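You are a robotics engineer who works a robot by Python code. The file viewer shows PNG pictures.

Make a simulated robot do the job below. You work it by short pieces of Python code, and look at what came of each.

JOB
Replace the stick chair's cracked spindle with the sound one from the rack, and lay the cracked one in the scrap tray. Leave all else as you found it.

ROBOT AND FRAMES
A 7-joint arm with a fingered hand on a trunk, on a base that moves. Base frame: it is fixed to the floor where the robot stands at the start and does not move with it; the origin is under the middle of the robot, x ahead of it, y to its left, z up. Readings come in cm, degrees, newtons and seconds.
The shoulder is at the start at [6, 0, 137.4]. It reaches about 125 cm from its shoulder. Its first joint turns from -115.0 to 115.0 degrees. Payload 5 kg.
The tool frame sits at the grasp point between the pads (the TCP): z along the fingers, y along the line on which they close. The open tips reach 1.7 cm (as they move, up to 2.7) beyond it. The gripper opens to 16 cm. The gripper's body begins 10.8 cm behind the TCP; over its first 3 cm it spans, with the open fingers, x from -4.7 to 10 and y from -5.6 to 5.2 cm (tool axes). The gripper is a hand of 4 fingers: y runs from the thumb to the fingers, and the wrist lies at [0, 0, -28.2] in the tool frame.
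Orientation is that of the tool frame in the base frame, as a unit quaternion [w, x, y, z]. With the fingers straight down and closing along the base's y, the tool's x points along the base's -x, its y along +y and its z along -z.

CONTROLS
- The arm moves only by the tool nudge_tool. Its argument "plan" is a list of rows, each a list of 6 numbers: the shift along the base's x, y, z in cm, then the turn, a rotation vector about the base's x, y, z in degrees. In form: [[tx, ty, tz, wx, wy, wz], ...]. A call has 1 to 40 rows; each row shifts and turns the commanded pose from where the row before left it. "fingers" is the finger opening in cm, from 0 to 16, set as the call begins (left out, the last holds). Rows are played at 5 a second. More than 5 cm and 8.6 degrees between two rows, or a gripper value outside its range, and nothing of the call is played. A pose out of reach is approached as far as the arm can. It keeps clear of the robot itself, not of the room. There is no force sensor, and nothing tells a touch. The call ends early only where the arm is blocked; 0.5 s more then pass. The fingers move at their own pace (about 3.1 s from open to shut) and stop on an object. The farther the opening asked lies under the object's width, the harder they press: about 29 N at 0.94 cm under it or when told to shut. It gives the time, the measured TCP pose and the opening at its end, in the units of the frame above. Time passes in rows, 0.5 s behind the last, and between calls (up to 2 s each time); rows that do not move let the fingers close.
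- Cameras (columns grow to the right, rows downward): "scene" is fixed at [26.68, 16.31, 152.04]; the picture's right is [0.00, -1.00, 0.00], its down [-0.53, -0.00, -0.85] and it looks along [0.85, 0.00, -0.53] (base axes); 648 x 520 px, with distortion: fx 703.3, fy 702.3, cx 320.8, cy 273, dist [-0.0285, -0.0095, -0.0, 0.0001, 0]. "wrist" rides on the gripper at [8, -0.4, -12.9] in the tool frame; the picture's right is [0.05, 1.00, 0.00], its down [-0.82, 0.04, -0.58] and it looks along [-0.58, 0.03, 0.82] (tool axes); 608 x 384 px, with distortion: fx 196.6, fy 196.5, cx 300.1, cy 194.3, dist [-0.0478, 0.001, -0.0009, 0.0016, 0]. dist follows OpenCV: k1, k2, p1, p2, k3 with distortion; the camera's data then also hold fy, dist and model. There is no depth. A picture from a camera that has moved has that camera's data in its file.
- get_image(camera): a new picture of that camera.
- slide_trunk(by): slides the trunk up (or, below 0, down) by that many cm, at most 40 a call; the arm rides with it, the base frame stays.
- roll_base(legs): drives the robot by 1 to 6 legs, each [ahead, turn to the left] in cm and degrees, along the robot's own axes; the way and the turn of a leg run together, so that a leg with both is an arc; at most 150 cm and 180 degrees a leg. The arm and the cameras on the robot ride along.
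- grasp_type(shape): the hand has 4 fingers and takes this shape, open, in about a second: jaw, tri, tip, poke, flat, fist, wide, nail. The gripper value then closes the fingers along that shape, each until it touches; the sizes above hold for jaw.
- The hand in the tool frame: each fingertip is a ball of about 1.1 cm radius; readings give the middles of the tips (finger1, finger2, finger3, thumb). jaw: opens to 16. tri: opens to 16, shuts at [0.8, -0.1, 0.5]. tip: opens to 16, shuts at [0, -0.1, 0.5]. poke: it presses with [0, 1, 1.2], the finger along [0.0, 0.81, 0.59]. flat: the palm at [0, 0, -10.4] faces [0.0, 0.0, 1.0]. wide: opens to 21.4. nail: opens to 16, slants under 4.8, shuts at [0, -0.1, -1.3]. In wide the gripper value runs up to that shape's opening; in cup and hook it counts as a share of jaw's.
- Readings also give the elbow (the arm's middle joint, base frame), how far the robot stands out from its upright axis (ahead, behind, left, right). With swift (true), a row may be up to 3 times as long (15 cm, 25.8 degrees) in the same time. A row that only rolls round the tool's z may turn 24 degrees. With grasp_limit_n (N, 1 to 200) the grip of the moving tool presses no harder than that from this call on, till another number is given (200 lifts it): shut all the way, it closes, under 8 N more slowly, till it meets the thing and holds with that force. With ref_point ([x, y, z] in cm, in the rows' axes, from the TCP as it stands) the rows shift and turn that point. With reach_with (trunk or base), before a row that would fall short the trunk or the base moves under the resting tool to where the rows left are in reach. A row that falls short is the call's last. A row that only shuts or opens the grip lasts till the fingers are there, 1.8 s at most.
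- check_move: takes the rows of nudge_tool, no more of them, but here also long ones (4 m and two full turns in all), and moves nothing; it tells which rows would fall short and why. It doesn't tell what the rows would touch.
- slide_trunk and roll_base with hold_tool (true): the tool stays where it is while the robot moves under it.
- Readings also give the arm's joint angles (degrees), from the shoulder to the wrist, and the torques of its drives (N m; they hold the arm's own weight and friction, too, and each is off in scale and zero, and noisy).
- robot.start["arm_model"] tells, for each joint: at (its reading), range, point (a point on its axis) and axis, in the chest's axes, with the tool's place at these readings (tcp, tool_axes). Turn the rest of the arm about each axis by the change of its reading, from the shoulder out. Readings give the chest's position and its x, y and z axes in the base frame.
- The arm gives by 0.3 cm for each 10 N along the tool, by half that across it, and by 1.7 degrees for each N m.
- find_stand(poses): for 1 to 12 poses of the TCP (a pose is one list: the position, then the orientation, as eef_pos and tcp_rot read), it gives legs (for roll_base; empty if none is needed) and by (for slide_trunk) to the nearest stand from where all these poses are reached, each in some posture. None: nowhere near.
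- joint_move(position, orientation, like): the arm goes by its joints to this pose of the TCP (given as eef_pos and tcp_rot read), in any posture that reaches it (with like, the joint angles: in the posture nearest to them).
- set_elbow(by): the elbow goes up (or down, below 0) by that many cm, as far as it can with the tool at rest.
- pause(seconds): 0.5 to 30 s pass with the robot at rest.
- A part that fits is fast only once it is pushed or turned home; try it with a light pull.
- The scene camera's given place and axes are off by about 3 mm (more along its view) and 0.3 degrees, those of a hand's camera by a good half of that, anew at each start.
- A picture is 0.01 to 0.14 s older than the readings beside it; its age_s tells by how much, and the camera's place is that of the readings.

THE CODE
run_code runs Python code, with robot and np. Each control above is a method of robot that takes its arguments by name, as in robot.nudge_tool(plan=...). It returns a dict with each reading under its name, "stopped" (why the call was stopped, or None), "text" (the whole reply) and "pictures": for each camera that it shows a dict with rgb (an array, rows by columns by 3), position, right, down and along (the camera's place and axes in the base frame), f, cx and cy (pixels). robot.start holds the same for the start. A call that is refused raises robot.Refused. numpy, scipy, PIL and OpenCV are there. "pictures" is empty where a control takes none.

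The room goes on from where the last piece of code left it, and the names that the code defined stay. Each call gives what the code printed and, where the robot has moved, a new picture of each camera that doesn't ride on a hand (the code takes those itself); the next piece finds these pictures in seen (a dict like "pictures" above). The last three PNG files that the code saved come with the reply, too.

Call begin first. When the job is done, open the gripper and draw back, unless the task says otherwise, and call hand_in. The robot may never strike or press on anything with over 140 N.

Request:
begin()

```text
The code runs in /workdir/runs/start0.
clock: 0.0
eef_pos: [54.17, -27.31, 94.24]
tcp_rot: [0.0, 0.0, 1.0, 0.0]
width: 16.01
shape: jaw
fingertips: [[2.96, 8.93, 0.7], [0.04, 8.99, 0.7], [-3.01, 8.93, 0.68], [0.01, -9.22, 0.37]]
joint angles: [32.3, 49.6, 3.3, 117.6, -11.0, 13.1, -109.5]
joint torques: [0.19, -37.53, 1.56, -5.09, -0.37, -0.29, 0.14]
elbow: [40.75, -21.78, 166.35]
trunk travel left (down, up): [-72.9, 26.1]
robot x, y, heading: [-0.13, -0.24, -0.1]
stands out: [60.2, 31.0, 35.0, 38.1]
chest position: [0.0, -0.01, 137.3]
chest axes: [[1.0, 0.0, -0.0001], [0.0, 1.0, 0.0001], [0.0001, -0.0001, 1.0]]
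at 0 s; pictures: scene
```

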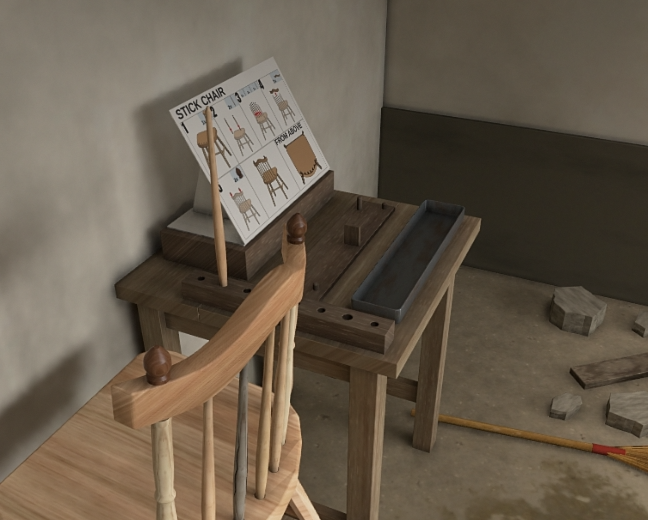

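```python
from PIL import Image
import cv2
print({k:v for k,v in robot.start.items() if k not in('pictures',)})
p=robot.start['pictures']['scene']
print({k:v for k,v in p.items() if k!='rgb'})
im=Image.fromarray(p['rgb'])
im.crop((150,40,360,260)).resize((1260,1320),Image.LANCZOS).save('a.png')
r=robot.get_image(camera='wrist')
print(r['text'])
w=r['pictures']['wrist']
print({k:v for k,v in w.items() if k!='rgb'})
Image.fromarray(w['rgb']).resize((1216,768),Image.LANCZOS).save('b.png')
```

```text
{'stopped': None, 'text': 'clock: 0.0\neef_pos: [54.17, -27.31, 94.24]\ntcp_rot: [0.0, 0.0, 1.0, 0.0]\nwidth: 16.01\nshape: jaw\nfingertips: [[2.96, 8.93, 0.7], [0.04, 8.99, 0.7], [-3.01, 8.93, 0.68], [0.01, -9.22, 0.37]]\njoint angles: [32.3, 49.6, 3.3, 117.6, -11.0, 13.1, -109.5]\njoint torques: [0.19, -37.53, 1.56, -5.09, -0.37, -0.29, 0.14]\nelbow: [40.75, -21.78, 166.35]\ntrunk travel left (down, up): [-72.9, 26.1]\nrobot x, y, heading: [-0.13, -0.24, -0.1]\nstands out: [60.2, 31.0, 35.0, 38.1]\nchest position: [0.0, -0.01, 137.3]\nchest axes: [[1.0, 0.0, -0.0001], [0.0, 1.0, 0.0001], [0.0001, -0.0001, 1.0]]', 'clock': 0.0, 'eef_pos': [54.17, -27.31, 94.24], 'tcp_rot': [0.0, 0.0, 1.0, 0.0], 'width': 16.01, 'shape': 'jaw', 'fingertips': [[2.96, 8.93, 0.7], [0.04, 8.99, 0.7], [-3.01, 8.93, 0.68], [0.01, -9.22, 0.37]], 'joint angles': [32.3, 49.6, 3.3, 117.6, -11.0, 13.1, -109.5], 'joint torques': [0.19, -37.53, 1.56, -5.09, -0.37, -0.29, 0.14], 'elbow': [40.75, -21.78, 166.35], 'trunk travel left (down, up)': [-72.9, 26.1], 'robot x, y, heading': [-0.13, -0.24, -0.1], 'stands out': [60.2, 31.0, 35.0, 38.1], 'chest position': [0.0, -0.01, 137.3], 'chest axes': [[1.0, 0.0, -0.0001], [0.0, 1.0, 0.0001], [0.0001, -0.0001, 1.0]], 'arm_model': {'at': [32.33, 49.6, 3.25, 117.62, -10.98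, 13.06, -109.52], 'range': [[-112.0, 112.0], [-18.0, 155.0], [-147.0, 147.0], [2.0, 147.0], [-164.0, 164.0], [-115.0, 115.0], [-172.0, 172.0]], 'point': [[5.99, 0.01, -9.99], [5.99, 0.01, 0.01], [15.62, -6.09, 9.72], [40.6, -21.61, 29.08], [47.36, -24.88, 15.68], [54.04, -27.24, -14.85], [54.04, -27.24, -21.85]], 'axis': [[0.0001, -0.0001, -1.0], [0.5348, 0.845, 0.0], [0.6434, -0.4072, 0.6482], [0.5029, 0.8633, 0.0432], [0.2131, -0.0754, -0.9741], [0.3341, 0.9425, 0.0001], [0.0001, 0.0001, -1.0]], 'slides': [False, False, False, False, False, False, False], 'tcp': [54.04, -27.24, -43.02], 'tool_axes': [[-1.0, 0.0, -0.0001], [0.0, 1.0, 0.0001], [0.0001, 0.0001, -1.0]]}}
{'position': array([ 26.68,  16.31, 152.04]), 'right': array([ 0.0022, -1.    ,  0.    ]), 'down': array([-0.53  , -0.0012, -0.848 ]), 'along': array([ 0.848 ,  0.0019, -0.53  ]), 'f': 703.3, 'cx': 320.8, 'cy': 273.0, 'fy': 702.3, 'dist': array([-0.0285, -0.0095, -0.    ,  0.0001,  0.    ]), 'model': 'radial', 'age_s': 0.104}
taken
{'position': array([ 46.06, -27.55, 107.19]), 'right': array([-5.100e-02,  9.987e-01,  3.000e-04]), 'down': array([0.8143, 0.0414, 0.5789]), 'along': array([ 0.5782,  0.0298, -0.8154]), 'f': 196.6, 'cx': 300.1, 'cy': 194.3, 'fy': 196.5, 'dist': array([-0.0478,  0.001 , -0.0009,  0.0016,  0.    ]), 'model': 'radial', 'age_s': 0.106}
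at 0 s; pictures: a.png, b.png
```

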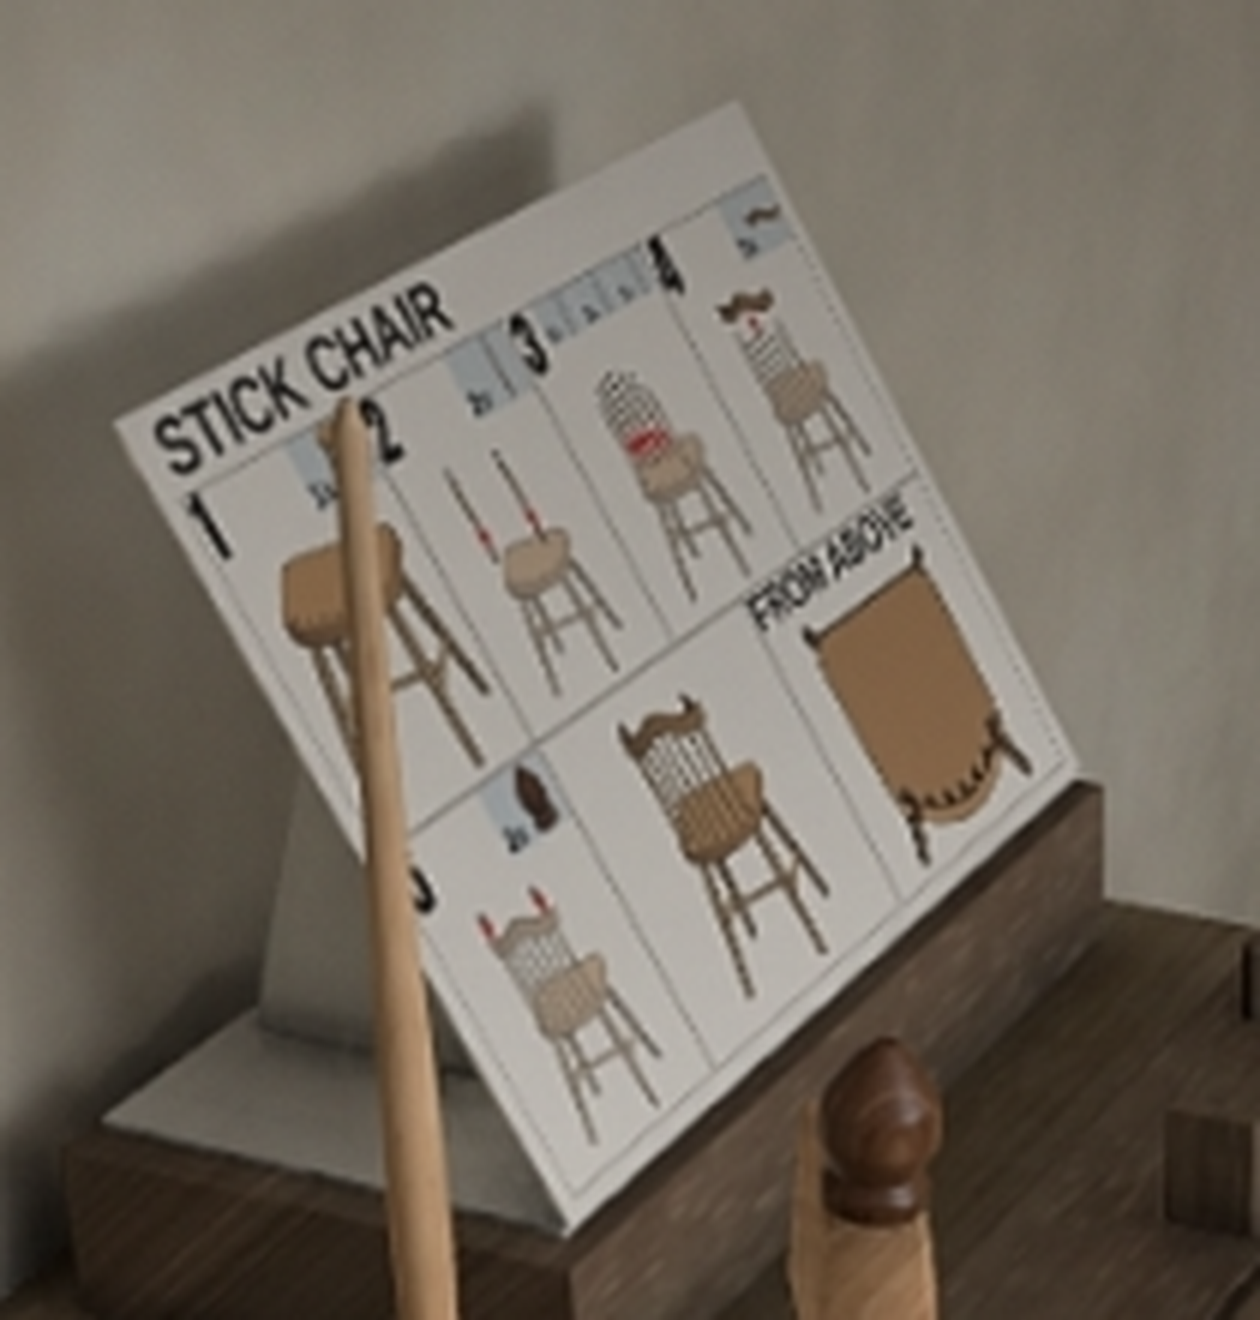

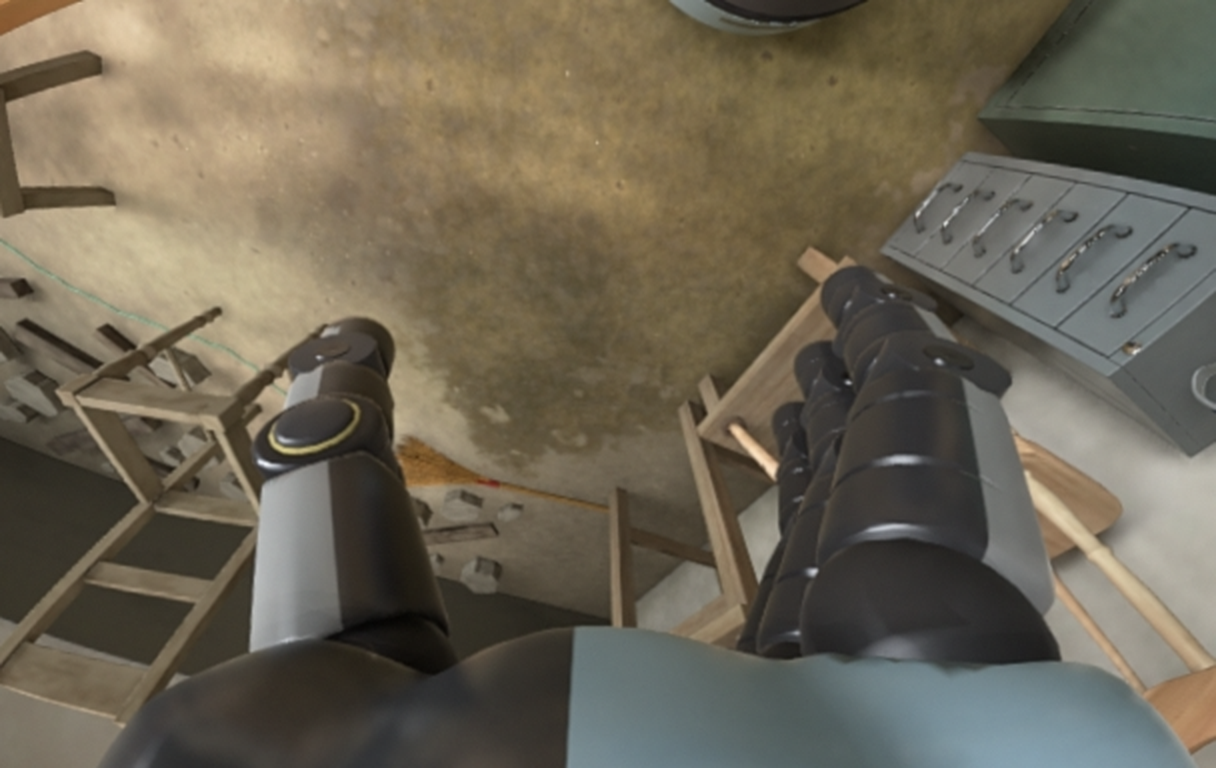

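```python
im=Image.fromarray(p['rgb'])
im.crop((90,190,350,520)).resize((1040,1320),Image.LANCZOS).save('a.png')
im.crop((160,160,500,400)).resize((1360,960),Image.LANCZOS).save('b.png')
```

```text
at 0 s; pictures: a.png, b.png
```

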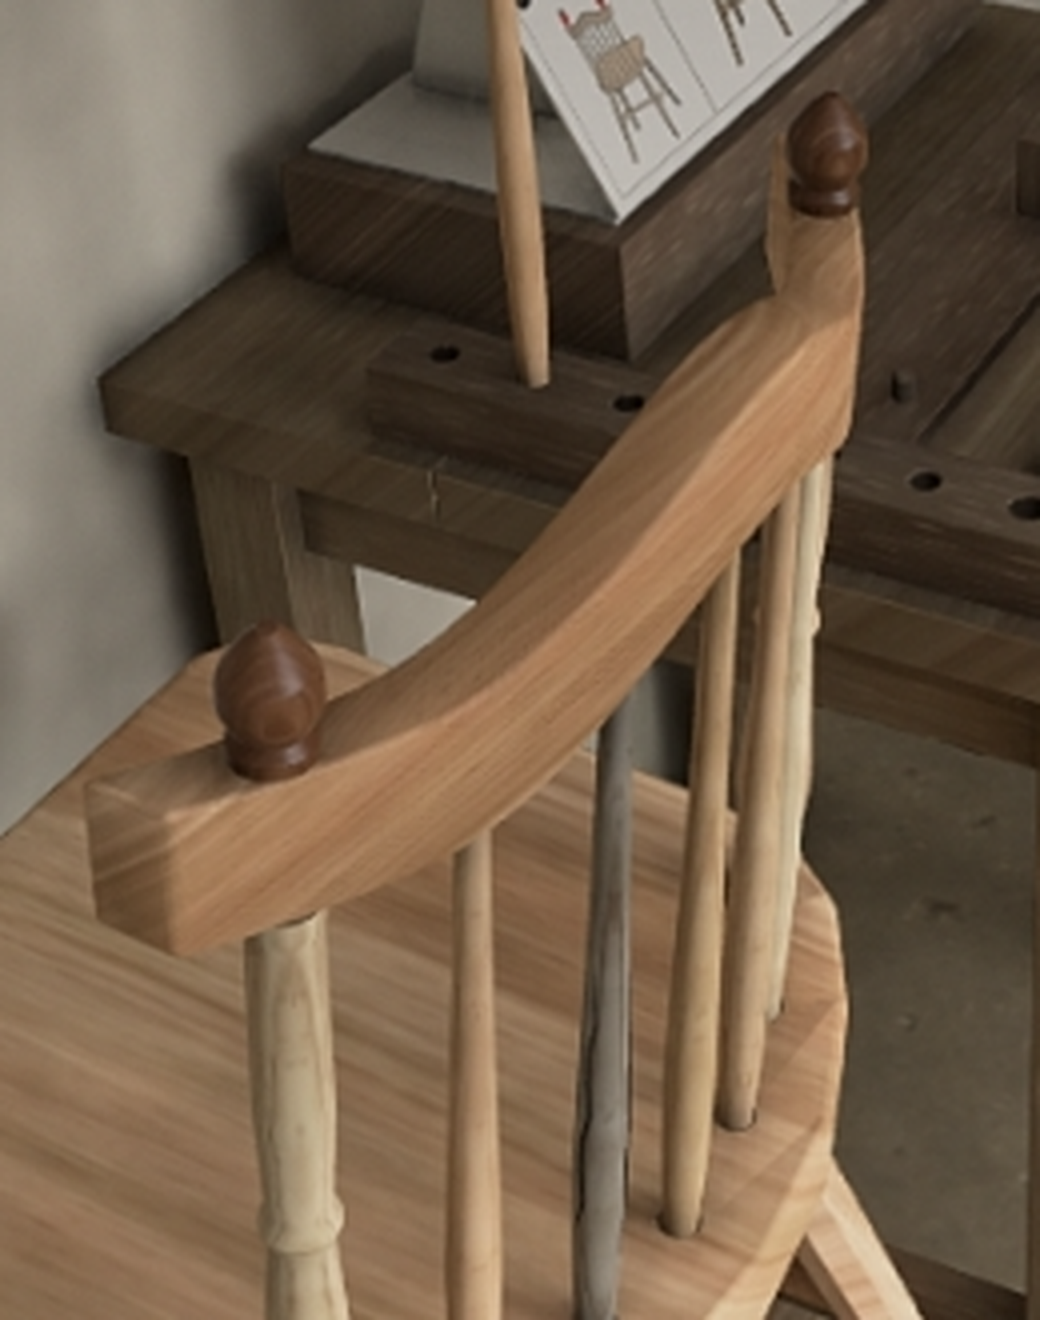

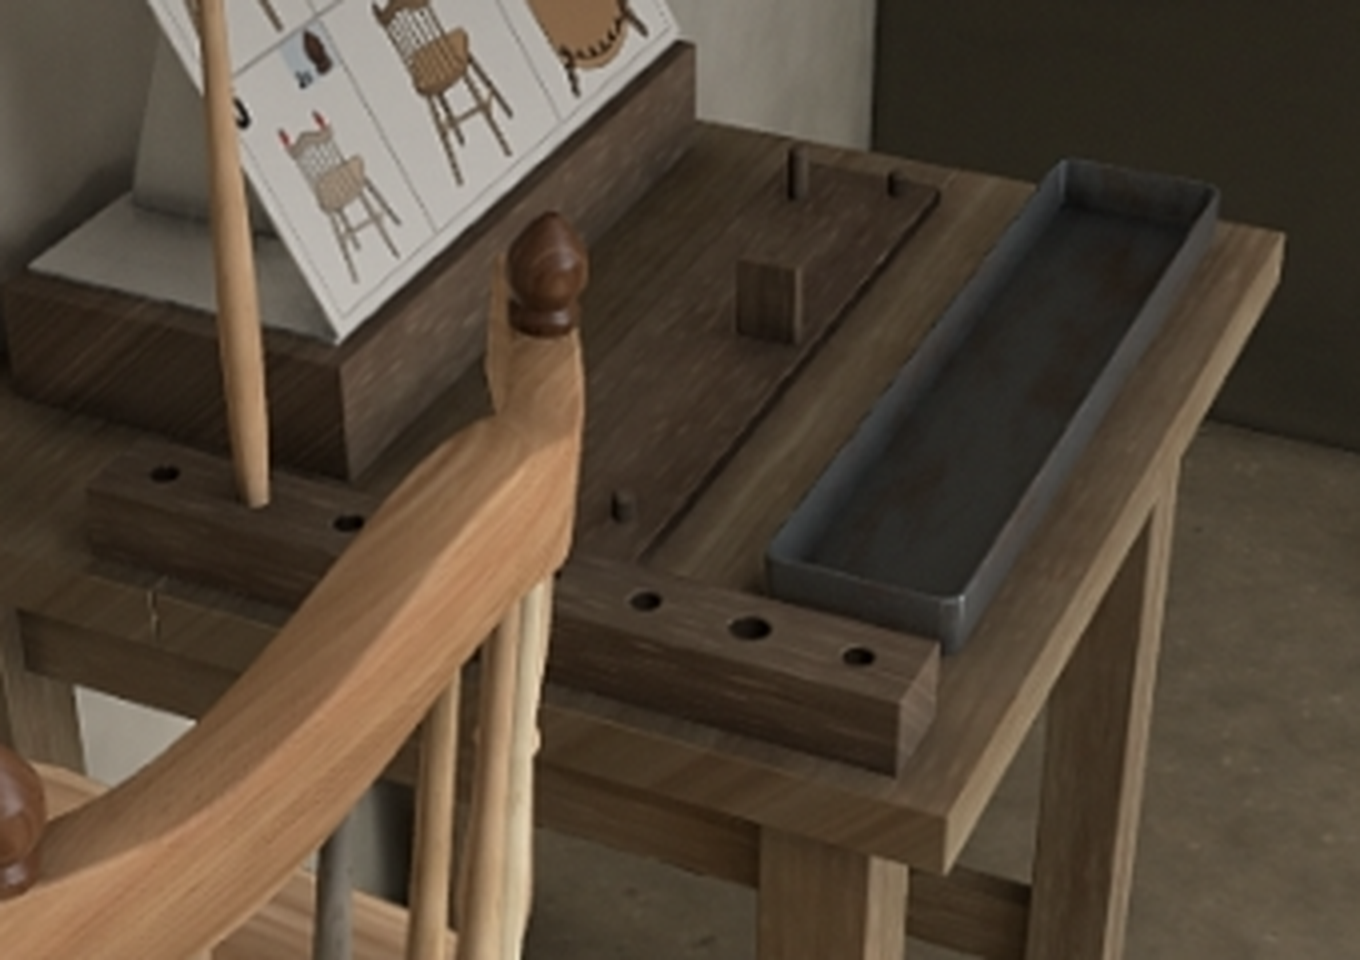

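```python
from scipy.spatial.transform import Rotation as Rot
import pickle, time
P={}
def keep(name,pic):
    P[name]={k:(np.array(v) if k in('position','right','down','along','dist','rgb') else v) for k,v in pic.items()}
    return P[name]
keep('s0',p); keep('w0',w)
def Kof(c): return np.array([[c['f'],0,c['cx']],[0,c['fy'],c['cy']],[0,0,1.]])
def Rof(c): return np.array([c['right'],c['down'],c['along']])
def ray(c,uv):
    if isinstance(c,str): c=P[c]
    n=cv2.undistortPointsIter(np.array([[uv]],float),Kof(c),c['dist'],None,None,(cv2.TERM_CRITERIA_COUNT|cv2.TERM_CRITERIA_EPS,100,1e-10))[0,0]
    d=Rof(c).T@np.array([n[0],n[1],1.]); return c['position'],d/np.linalg.norm(d)
def proj(c,X):
    if isinstance(c,str): c=P[c]
    X=np.atleast_2d(np.array(X,float)); Y=(X-c['position'])@Rof(c).T
    return cv2.projectPoints(Y,np.zeros(3),np.zeros(3),Kof(c),c['dist'])[0][:,0]
def tri(obs):
    A=np.zeros((3,3));b=np.zeros(3)
    for c,uv in obs:
        o,d=ray(c,uv);M=np.eye(3)-np.outer(d,d);A+=M;b+=M@o
    X=np.linalg.solve(A,b)
    return X.round(2),[ (proj(c,X)[0]-uv).round(1).tolist() for c,uv in obs]
def atz(c,uv,z):
    o,d=ray(c,uv);return o+d*(z-o[2])/d[2]
def zoom(c,box,s,fn,grid=True,pts=None,gam=1.0):
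    if isinstance(c,str): c=P[c]
    from PIL import ImageDraw
    x0,y0,x1,y1=box
    a=c['rgb']
    if gam!=1: a=(255*(a/255.)**gam).astype(np.uint8)
    im=Image.fromarray(a).crop(box).resize((int((x1-x0)*s),int((y1-y0)*s)),Image.BICUBIC)
    d=ImageDraw.Draw(im)
    st=10 if s>=5 else (20 if s>=2.5 else 50)
    if grid:
        for x in range((x0//st+1)*st,x1,st):
            X=(x+.5-x0)*s; d.line([X,0,X,8],fill=(255,255,0)); d.text((X+2,8),str(x),fill=(255,255,0))
        for y in range((y0//st+1)*st,y1,st):
            Y=(y+.5-y0)*s; d.line([0,Y,8,Y],fill=(255,255,0)); d.text((10,Y-5),str(y),fill=(255,255,0))
    if pts is not None:
        for u,v in proj(c,pts):
            X=(u+.5-x0)*s;Y=(v+.5-y0)*s
            d.line([X-5,Y,X+5,Y],fill=(0,255,0));d.line([X,Y-5,X,Y+5],fill=(0,255,0))
    if fn: im.save(fn)
    return im
def snap(name,cam='scene'):
    r=robot.get_image(camera=cam); return keep(name,r['pictures'][cam])
r=robot.slide_trunk(by=22)
print(r['text'])
c=snap('s1'); print({k:v for k,v in c.items() if k!='rgb'})
```

```text
clock: 3.3
eef_pos: [54.09, -27.27, 116.3]
tcp_rot: [0.0, 0.0, 1.0, 0.0]
width: 16.01
shape: jaw
fingertips: [[2.96, 8.93, 0.7], [0.04, 8.99, 0.7], [-3.01, 8.93, 0.68], [0.01, -9.22, 0.37]]
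joint angles: [32.4, 49.5, 3.3, 117.6, -11.0, 13.2, -109.5]
joint torques: [0.76, -37.31, 1.06, -5.29, -0.14, -0.22, 0.25]
elbow: [40.84, -21.32, 188.5]
trunk travel left (down, up): [-94.9, 4.1]
robot x, y, heading: [-0.13, -0.24, -0.1]
stands out: [60.2, 31.0, 35.0, 38.1]
chest position: [-0.04, -0.08, 159.3]
chest axes: [[1.0, 0.0, 0.0], [0.0, 1.0, 0.0], [0.0, 0.0, 1.0]]
{'position': array([ 26.68,  16.31, 152.04]), 'right': array([ 0.0022, -1.    ,  0.    ]), 'down': array([-0.53  , -0.0012, -0.848 ]), 'along': array([ 0.848 ,  0.0019, -0.53  ]), 'f': 703.3, 'cx': 320.8, 'cy': 273.0, 'fy': 702.3, 'dist': array([-0.0285, -0.0095, -0.    ,  0.0001,  0.    ]), 'model': 'radial', 'age_s': 0.122}
at 3 s; pictures: scene
```

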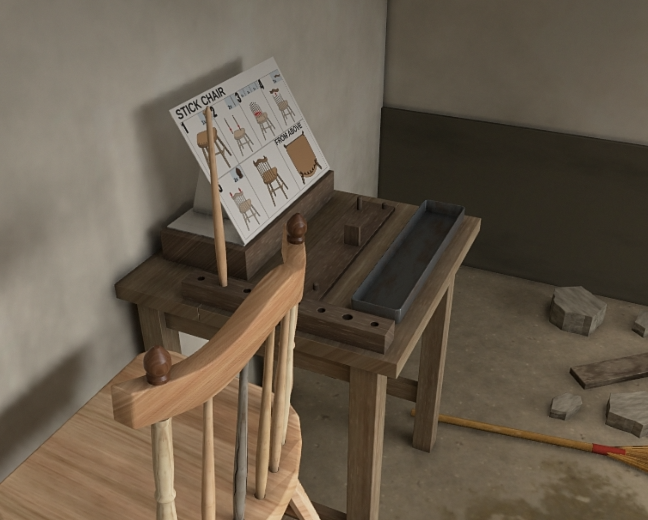

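```python
def q2R(q): return Rot.from_quat([q[1],q[2],q[3],q[0]]).as_matrix()
def R2q(R):
    q=Rot.from_matrix(R).as_quat(); return [float(q[3]),float(q[0]),float(q[1]),float(q[2])]
def ori(az,pitch,roll=0):
    # tool z heading az (deg), pitched down by pitch; tool x up; roll about tool z
    a,pp=np.radians([az,pitch])
    z=np.array([np.cos(a)*np.cos(pp),np.sin(a)*np.cos(pp),-np.sin(pp)])
    x=np.array([np.cos(a)*np.sin(pp),np.sin(a)*np.sin(pp),np.cos(pp)])
    y=np.cross(z,x)
    return np.array([x,y,z]).T@Rot.from_rotvec([0,0,np.radians(roll)]).as_matrix()
S={}
def upd(r,show=True):
    S['r']=r; S['p']=np.array(r['eef_pos'],float); S['R']=q2R(r['tcp_rot'])
    if show: print('t',r['clock'],'p',r['eef_pos'],'q',r['tcp_rot'],'w',r['width'],'J',r['joint angles'],'T',r['joint torques'],'stop',r['stopped'])
    return r
def rows(p0,R0,p1,R1,step=4.0,ang=7.5,nmin=1):
    d=np.array(p1,float)-p0; rv=Rot.from_matrix(R1@R0.T).as_rotvec(degrees=True)
    n=int(max(nmin,np.ceil(np.linalg.norm(d)/step),np.ceil(np.linalg.norm(rv)/ang)))
    return [[float(v) for v in list(d/n)+list(rv/n)] for i in range(n)]
def go(p1=None,R1=None,step=4.0,ang=7.5,show=True,**kw):
    p1=S['p'] if p1 is None else p1; R1=S['R'] if R1 is None else R1
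    pl=rows(S['p'],S['R'],p1,R1,step,ang)
    while pl:
        r=upd(robot.nudge_tool(plan=pl[:40],**kw),show); pl=pl[40:]
        if r['stopped']: print(r['text']); break
    return r
def chk(p1,R1):
    r=robot.check_move(plan=rows(S['p'],S['R'],p1,R1,10,20)); print(r['text']); return r
upd(r)
chk([58,-22,128],ori(45,10))
r=robot.joint_move(position=[58,-22,128],orientation=R2q(ori(45,10)))
upd(r); print(r['text'])
c=snap('w1','wrist'); zoom(c,(0,0,608,384),2,'a.png')
```

```text
t 3.3 p [54.09, -27.27, 116.3] q [0.0, 0.0, 1.0, 0.0] w 16.01 J [32.4, 49.5, 3.3, 117.6, -11.0, 13.2, -109.5] T [0.76, -37.31, 1.06, -5.29, -0.14, -0.22, 0.25] stop None
every row is in reach
fingertips at the last pose, as now bent (base frame): [[65.2, -27.5, 130.9], [64.8, -27.8, 127.9], [64.5, -28.2, 125.0], [51.7, -15.2, 128.0]]
t 7.5 p [58.0, -21.94, 128.06] q [-0.246, 0.708, 0.293, 0.593] w 16.01 J [78.9, 69.1, 29.7, 114.8, 63.3, 54.3, -78.7] T [0.29, -36.15, 10.75, -2.19, 0.21, 1.83, 0.25] stop None
clock: 7.5
eef_pos: [58.0, -21.94, 128.06]
tcp_rot: [-0.246, 0.708, 0.293, 0.593]
width: 16.01
shape: jaw
fingertips: [[3.0, 9.03, 0.66], [-0.05, 8.98, 0.6], [-3.03, 8.95, 0.62], [0.01, -9.22, 0.37]]
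joint angles: [78.9, 69.1, 29.7, 114.8, 63.3, 54.3, -78.7]
joint torques: [0.29, -36.15, 10.75, -2.19, 0.21, 1.83, 0.25]
elbow: [17.54, -46.41, 174.04]
trunk travel left (down, up): [-94.9, 4.1]
robot x, y, heading: [-0.13, -0.24, -0.1]
stands out: [66.8, 31.0, 35.0, 55.0]
chest position: [-0.04, -0.08, 159.62]
chest axes: [[1.0, 0.0, 0.0], [0.0, 1.0, 0.0002], [0.0, -0.0002, 1.0]]
at 8 s; pictures: scene, a.png
```

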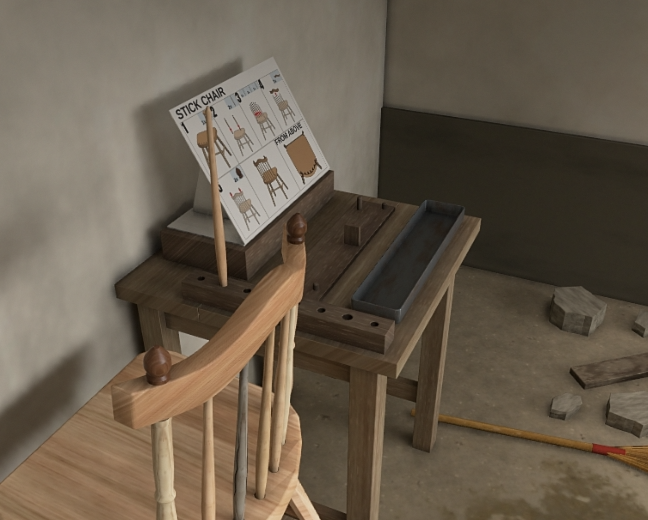

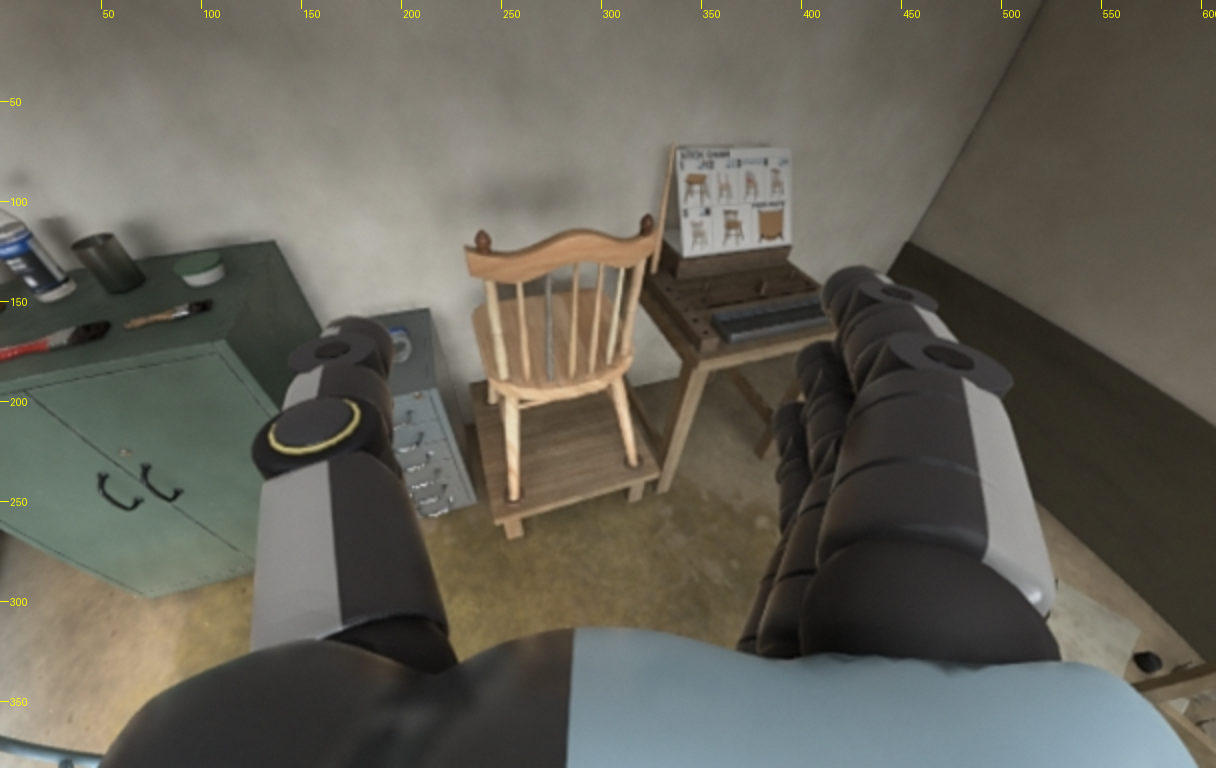

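```python
zoom('w1',(220,60,430,280),6,'a.png')
print('finL',tri([('s0',(157,346)),('w1',(240.5,114.5))]))
print('finR',tri([('s0',(297.5,213)),('w1',(323.5,106.5))]))
print('spare top',tri([('s0',(208.5,107)),('w1',(335.5,72))]))
print('table corner',tri([('s0',(396,364)),('w1',(349,179))]))
print('sheet',tri([('s0',(273,57)),('w1',(394.5,74))]))
```

```text
finL (array([ 83.47,  33.15, 107.9 ]), [[-0.1, -1.5], [-0.2, 0.4]])
finR (array([113.02,  19.7 , 107.92]), [[0.0, -0.7], [-0.1, 0.2]])
spare top (array([138.55,  34.97, 114.16]), [[-0.1, 0.3], [0.0, -0.1]])
table corner (array([120.21,   3.74,  75.74]), [[-0.2, -2.2], [-0.4, 0.7]])
sheet (array([192.24,  27.82, 108.22]), [[0.0, -0.5], [-0.1, 0.2]])
at 8 s; pictures: a.png
```

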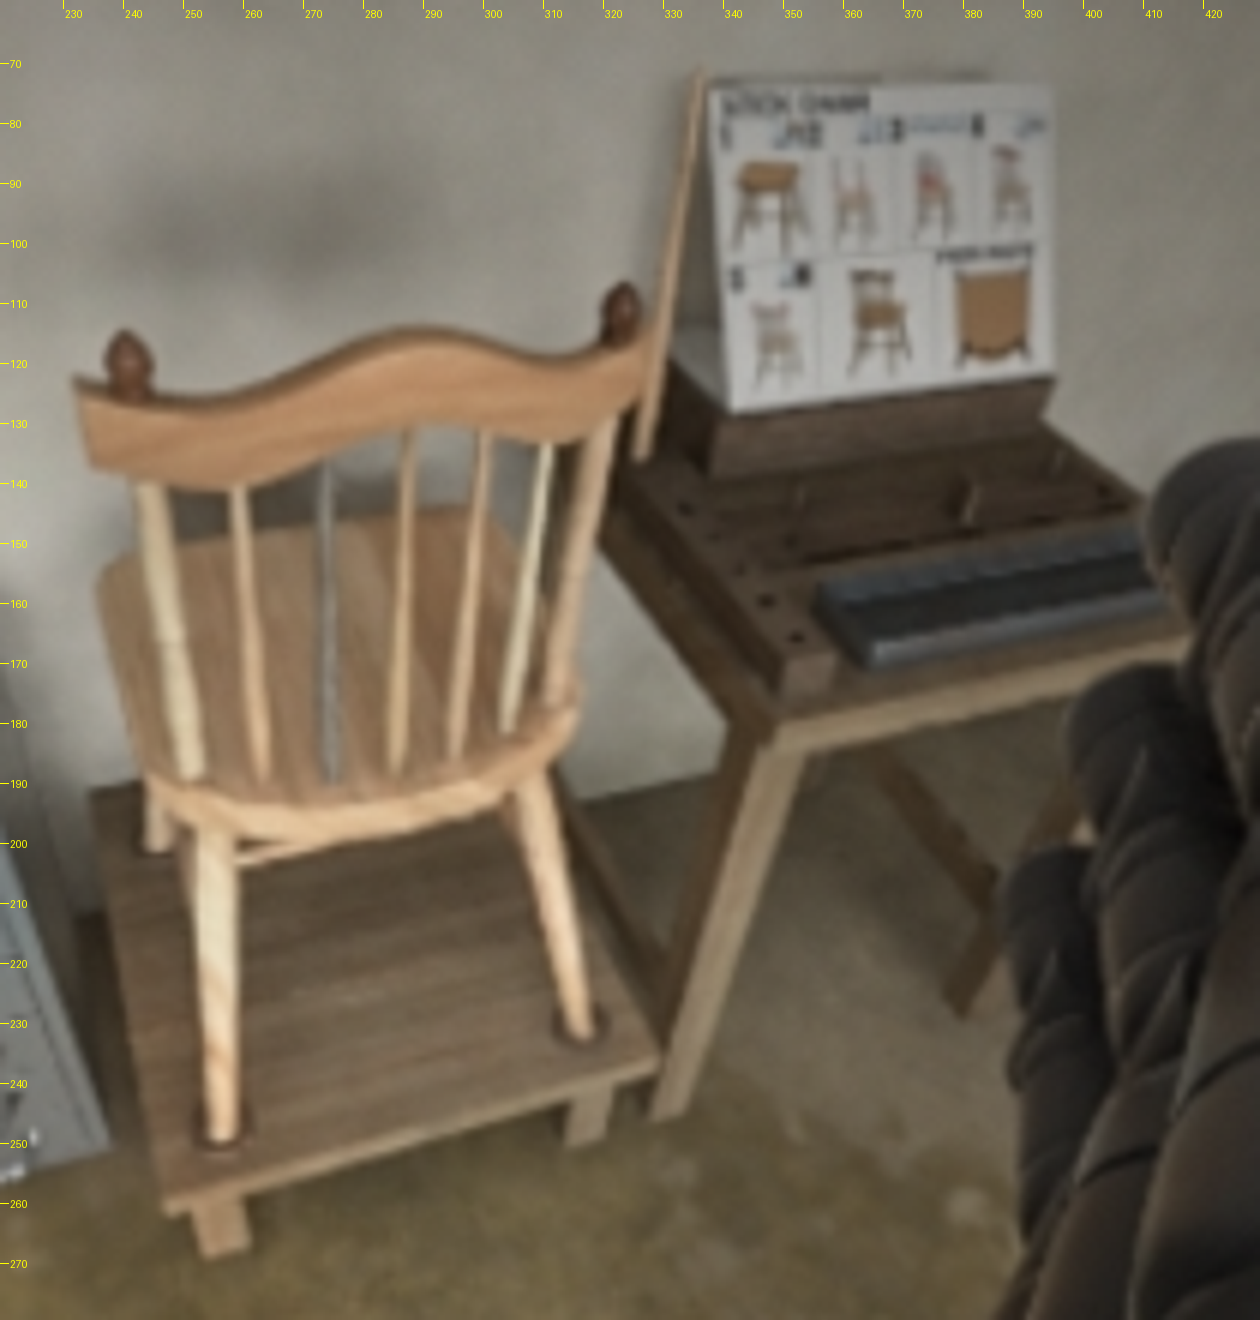

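```python
go([62,-36,128],ori(-25,15))
c=snap('w2','wrist'); zoom(c,(0,0,608,384),2,'a.png')
for uv in [(108,157),(163,164),(50,31),(56,98),(200,222),(406,126),(310,245)]:
    print(uv,atz('w0',uv,0).round(0))
```

```text
t 10.0 p [61.89, -36.17, 128.01] q [0.132, 0.776, -0.17, 0.593] w 16.01 J [82.5, 75.5, 42.4, 133.0, 158.7, 71.9, -138.3] T [0.49, -32.76, 12.24, 1.74, -2.12, 1.08, 0.2] stop None
(108, 157) [ 100. -144.    0.]
(163, 164) [ 104. -110.    0.]
(50, 31) [  36. -144.   -0.]
(56, 98) [  65. -159.   -0.]
(200, 222) [152. -98.   0.]
(406, 126) [74. 32.  0.]
(310, 245) [173. -13.   0.]
at 10 s; pictures: scene, a.png
```

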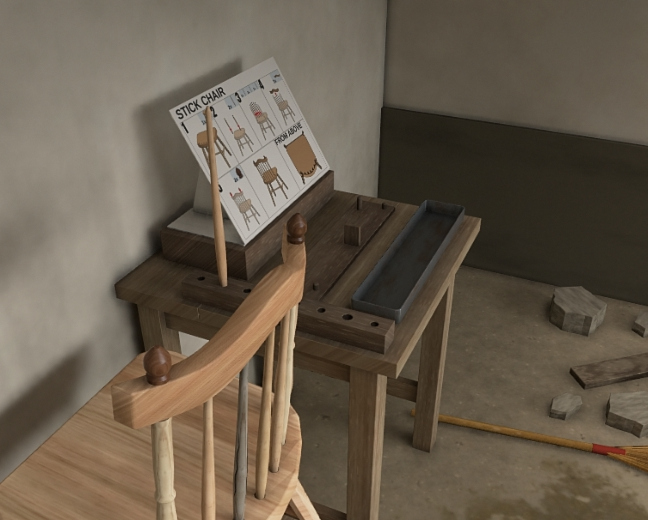

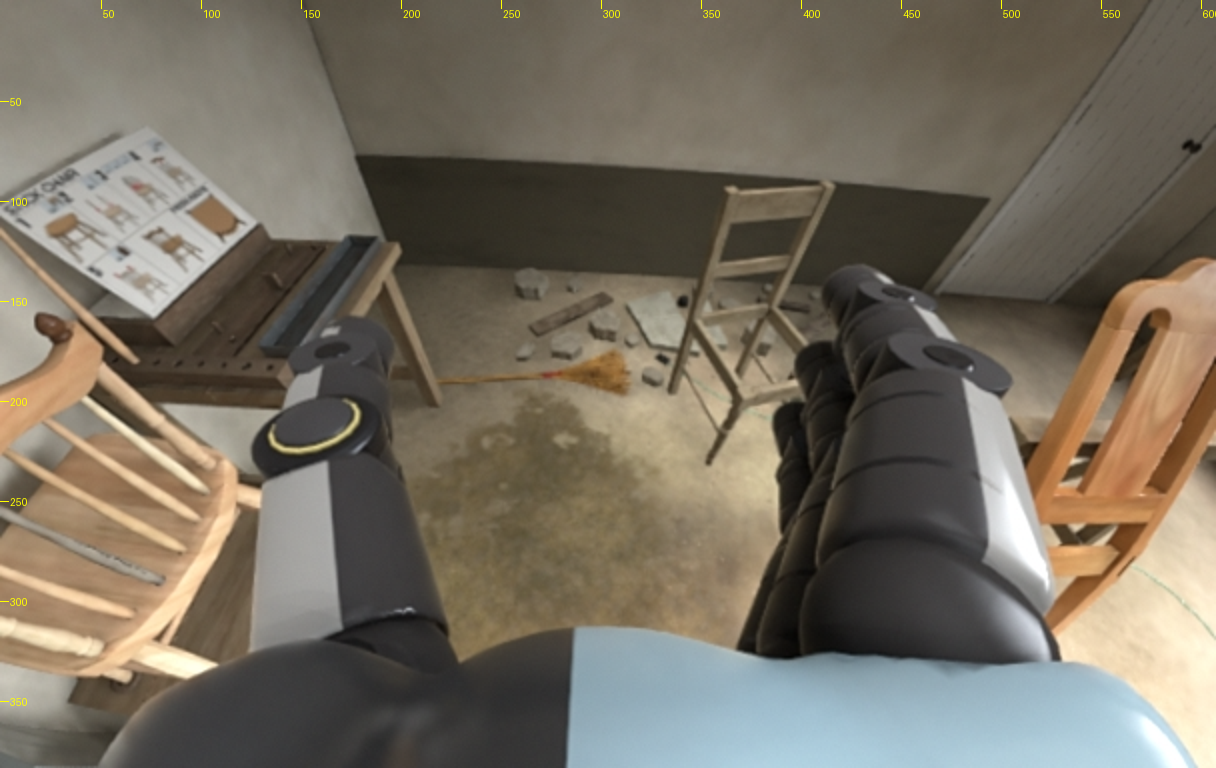

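```python
for uv in [(525,315),(355,231),(336,195),(313,195),(219,201),(35,349)]:
    print(uv,atz('w2',uv,0).round(0))
go([45,-50,128],ori(-60,30))
c=snap('w3','wrist'); zoom(c,(0,0,608,384),2,'a.png')
```

```text
(525, 315) [  -0. -184.    0.]
(355, 231) [ 103. -111.    0.]
(336, 195) [ 142. -116.    0.]
(313, 195) [150. -96.   0.]
(219, 201) [174. -16.   0.]
(35, 349) [105. 107.   0.]
t 11.2 p [58.8, -38.81, 127.97] q [0.155, 0.775, -0.219, 0.572] w 16.01 J [92.2, 84.1, 49.2, 133.8, 162.3, 71.1, -150.0] T [0.09, -32.24, 14.41, 2.68, -2.2, 0.67, 0.26] stop None
at 11 s; pictures: scene, a.png
```

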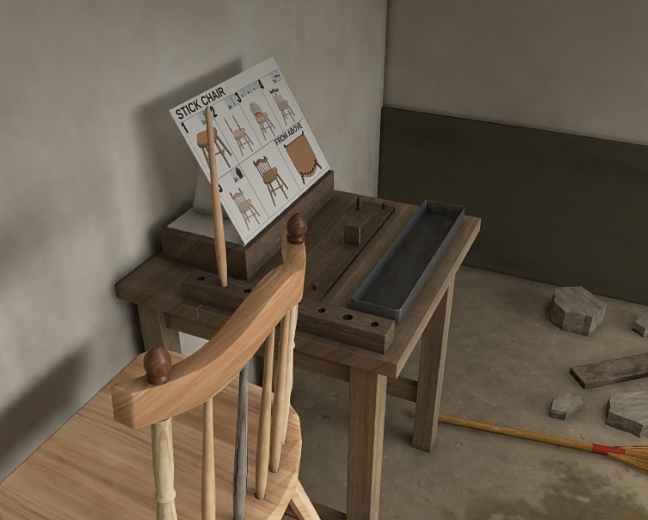

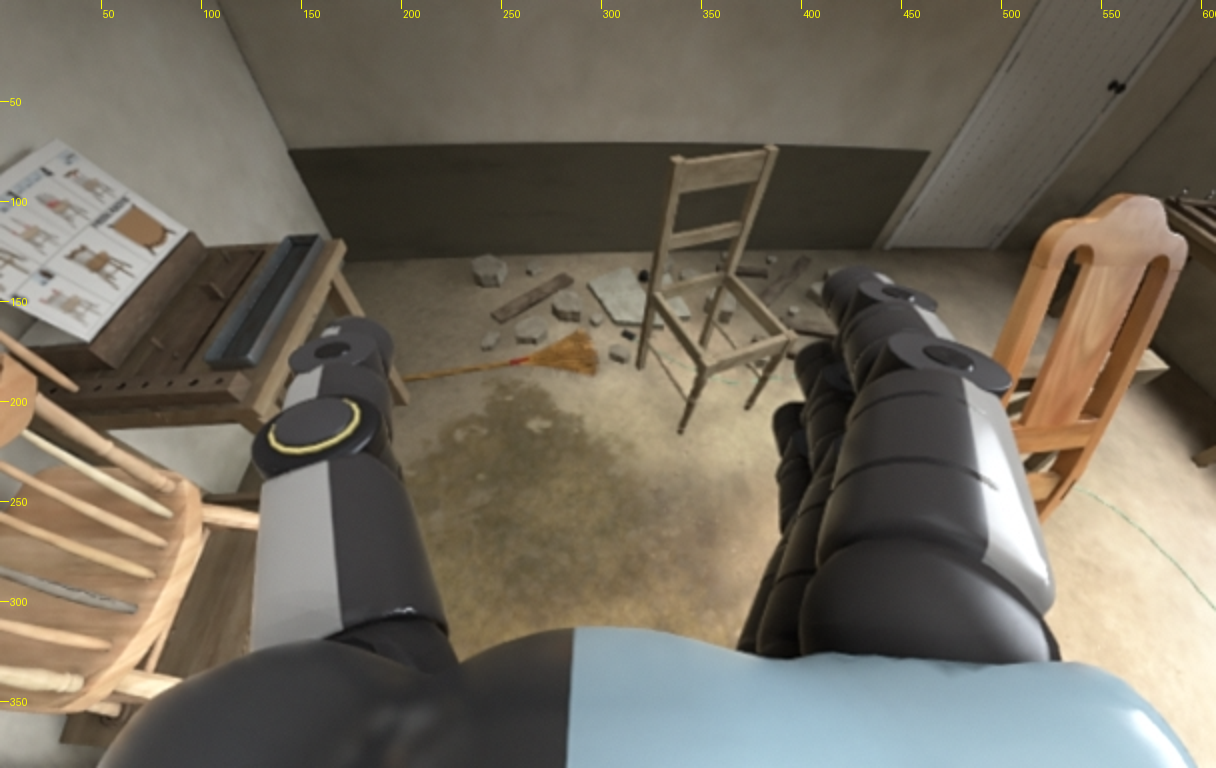

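```python
def go(p1=None,R1=None,step=4.0,ang=7.5,show=True,**kw):
    p1=S['p'] if p1 is None else np.array(p1,float); R1=S['R'] if R1 is None else R1
    pl=rows(S['p'],S['R'],p1,R1,step,ang)
    while pl:
        r=upd(robot.nudge_tool(plan=pl[:40],**kw),show); pl=pl[40:]
        if r['stopped']: print(r['text']); break
    e=np.linalg.norm(S['p']-p1); ea=np.degrees(Rot.from_matrix(R1@S['R'].T).magnitude())
    if e>0.6 or ea>1.5:
        print('OFF',e,ea,r['text'][:300]); raise RuntimeError('fell short')
    return r
r=upd(robot.joint_move(position=[55,-12,135],orientation=R2q(ori(0,60))))
print(r['text'])
r=upd(robot.roll_base(legs=[[0,-29],[60,0]]))
print(r['text'])
c=snap('w4','wrist'); zoom(c,(0,0,608,384),2,'a.png')
```

```text
t 16.8 p [55.04, -12.0, 134.96] q [0.001, 0.966, -0.002, 0.259] w 16.01 J [75.6, 48.5, 65.1, 145.5, 53.2, -35.1, 3.2] T [-0.11, -24.94, 9.63, -4.72, -0.85, -0.48, 0.03] stop None
clock: 16.8
eef_pos: [55.04, -12.0, 134.96]
tcp_rot: [0.001, 0.966, -0.002, 0.259]
width: 16.01
shape: jaw
fingertips: [[3.0, 9.03, 0.66], [-0.05, 8.98, 0.6], [-3.03, 8.95, 0.62], [-0.02, -9.28, 0.45]]
joint angles: [75.6, 48.5, 65.1, 145.5, 53.2, -35.1, 3.2]
joint torques: [-0.11, -24.94, 9.63, -4.72, -0.85, -0.48, 0.03]
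elbow: [19.39, -36.41, 192.01]
trunk travel left (down, up): [-96.1, 2.9]
robot x, y, heading: [-0.13, -0.24, -0.1]
stands out: [59.5, 31.0, 35.0, 45.9]
chest position: [0.11, 0.0, 160.46]
chest axes: [[1.0, 0.0, -0.0002], [0.0, 1.0, -0.0002], [0.0002, 0.0002, 1.0]]
t 21.7 p [95.72, -64.58, 134.98] q [0.064, 0.937, -0.236, 0.251] w 16.01 J [75.6, 48.4, 65.1, 145.5, 53.2, -35.1, 3.2] T [-0.67, -24.05, 9.74, -3.95, -0.91, -0.34, 0.21] stop None
clock: 21.7
eef_pos: [95.72, -64.58, 134.98]
tcp_rot: [0.064, 0.937, -0.236, 0.251]
width: 16.01
shape: jaw
fingertips: [[3.0, 9.03, 0.66], [-0.05, 8.98, 0.6], [-3.03, 8.95, 0.62], [-0.02, -9.28, 0.45]]
joint angles: [75.6, 48.4, 65.1, 145.5, 53.2, -35.1, 3.2]
joint torques: [-0.67, -24.05, 9.74, -3.95, -0.91, -0.34, 0.21]
elbow: [52.86, -69.31, 192.07]
trunk travel left (down, up): [-96.1, 2.9]
robot x, y, heading: [52.93, -28.3, -28.0]
stands out: [59.4, 31.0, 35.0, 46.0]
chest position: [52.88, -28.08, 160.56]
chest axes: [[0.8823, -0.4707, 0.0004], [0.4707, 0.8823, 0.0001], [-0.0004, 0.0001, 1.0]]
at 22 s; pictures: scene, a.png
```

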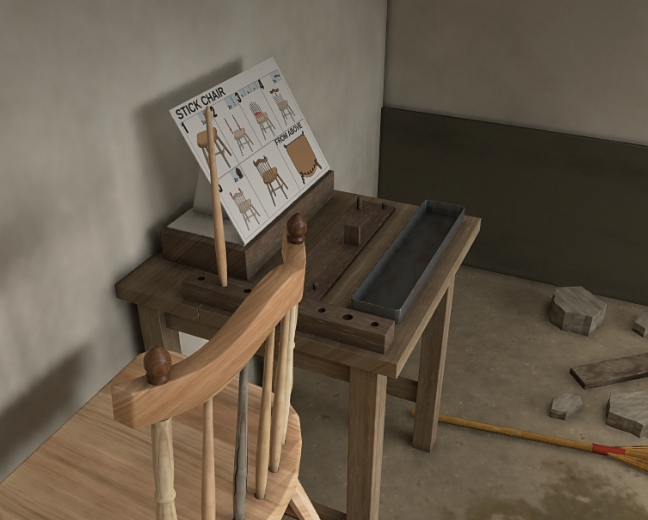

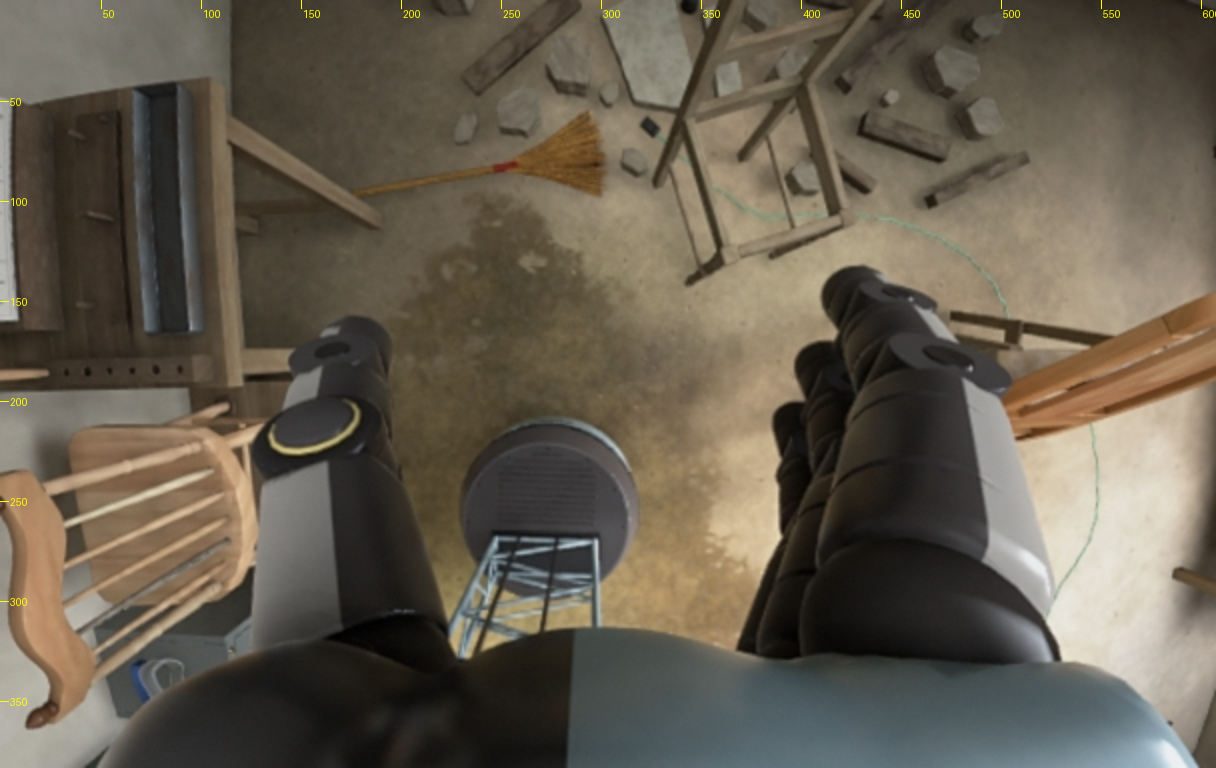

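```python
r=upd(robot.roll_base(legs=[[39,0],[0,90]]))
print(r['text'])
c=snap('w5','wrist'); zoom(c,(0,0,608,384),2,'a.png')
```

```text
t 28.1 p [122.26, -2.4, 134.82] q [-0.136, 0.821, 0.509, 0.221] w 16.01 J [75.5, 48.5, 65.0, 145.5, 53.1, -35.2, 3.4] T [1.16, -23.6, 9.92, -3.12, -0.89, -0.33, 0.22] stop None
clock: 28.1
eef_pos: [122.26, -2.4, 134.82]
tcp_rot: [-0.136, 0.821, 0.509, 0.221]
width: 16.01
shape: jaw
fingertips: [[3.0, 9.03, 0.66], [-0.05, 8.98, 0.6], [-3.03, 8.95, 0.62], [-0.02, -9.28, 0.45]]
joint angles: [75.5, 48.5, 65.0, 145.5, 53.1, -35.2, 3.4]
joint torques: [1.16, -23.6, 9.92, -3.12, -0.89, -0.33, 0.22]
elbow: [128.65, -45.16, 192.42]
trunk travel left (down, up): [-96.1, 2.9]
robot x, y, heading: [87.25, -46.58, 63.6]
stands out: [59.5, 31.0, 35.0, 45.9]
chest position: [87.14, -46.37, 160.57]
chest axes: [[0.4425, 0.8968, -0.0002], [-0.8968, 0.4425, -0.0001], [0.0, 0.0002, 1.0]]
at 28 s; pictures: scene, a.png
```

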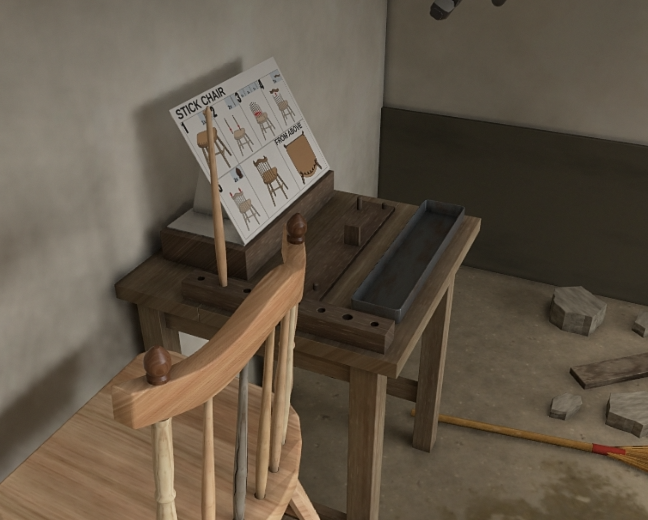

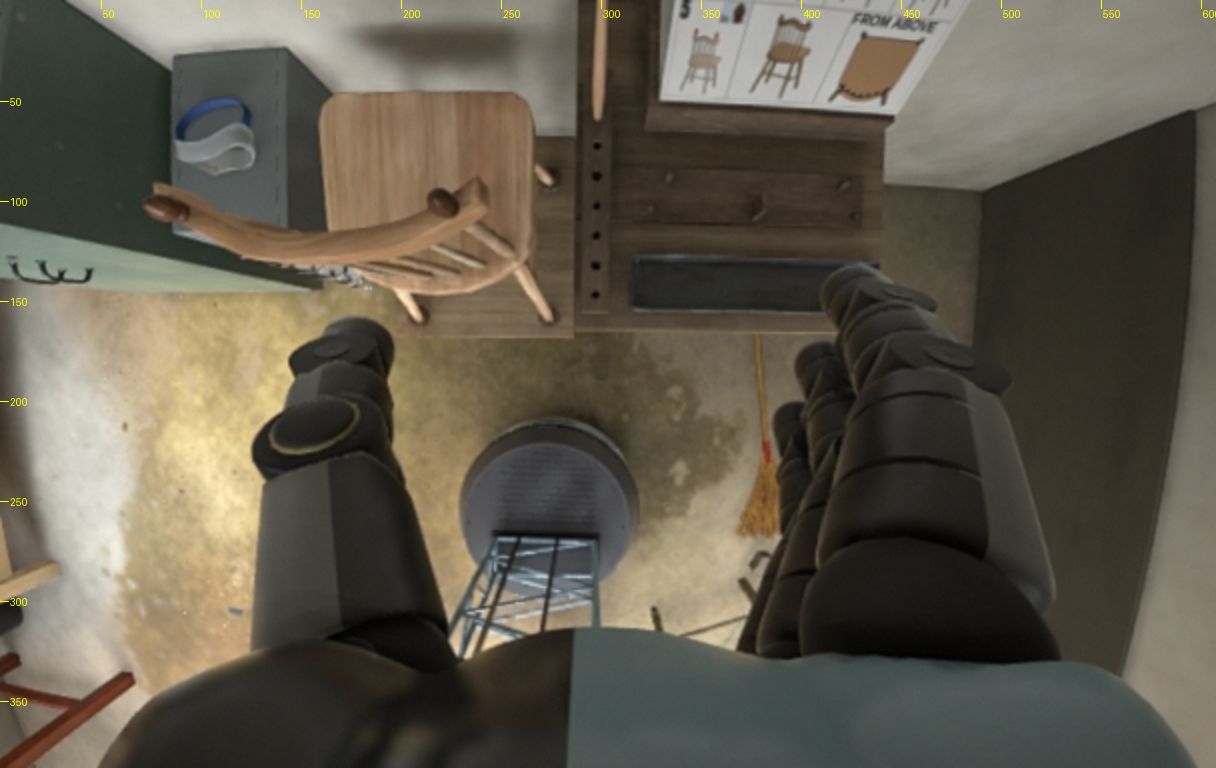

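```python
AZ=65.5; O=np.array([98.25,26.4,0])
def setframe(az,o):
    global AZ,O,U,V,M
    AZ=az;O=np.array(o,float)
    V=np.array([np.cos(np.radians(AZ)),np.sin(np.radians(AZ)),0]); U=np.array([V[1],-V[0],0]); M=np.array([U,V,[0,0,1]]).T
setframe(AZ,O)
def W(u,v=None,z=None):
    if v is None: return O+np.array(u,float)@M.T
    return O+M@np.array([u,v,z],float)
def C(X): return ((np.array(X,float)-O)@M).round(2)
print(C(S['p']))
go(W(56,0,125),ori(AZ,35))
r=upd(robot.slide_trunk(by=-15))
go(W(56,14,108),ori(AZ,5))
c=snap('w6','wrist'); zoom(c,(100,0,500,300),3.5,'a.png')
go(W(56,8,95),ori(AZ,40))
c=snap('w7','wrist'); zoom(c,(0,0,608,384),2,'b.png',gam=0.7)
```

```text
[ 33.79 -16.25 134.82]
t 30.2 p [149.32, 3.43, 125.12] q [-0.25, 0.746, 0.48, 0.387] w 16.01 J [87.1, 81.7, 60.4, 116.2, 14.0, -22.8, -5.1] T [0.9, -34.94, 18.37, -0.68, -0.96, -0.26, 0.35] stop None
t 32.7 p [149.2, 3.31, 110.16] q [-0.25, 0.747, 0.48, 0.387] w 16.01 J [87.2, 82.1, 60.4, 116.2, 13.8, -22.9, -5.3] T [0.33, -35.64, 17.75, 0.53, -1.14, -0.13, 0.34] stop None
t 34.7 p [155.17, 15.91, 107.85] q [-0.366, 0.619, 0.4, 0.567] w 16.01 J [79.7, 103.8, 62.9, 95.4, -58.8, -28.2, 46.4] T [-0.02, -34.5, 19.18, 3.71, -0.91, -1.4, -0.23] stop None
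t 36.4 p [152.5, 10.57, 95.25] q [-0.227, 0.761, 0.49, 0.359] w 16.01 J [64.3, 81.8, 40.0, 97.6, -16.5, -21.3, 38.4] T [-1.18, -41.76, 13.79, -3.32, -0.74, -1.34, 0.21] stop None
at 36 s; pictures: scene, a.png, b.png
```

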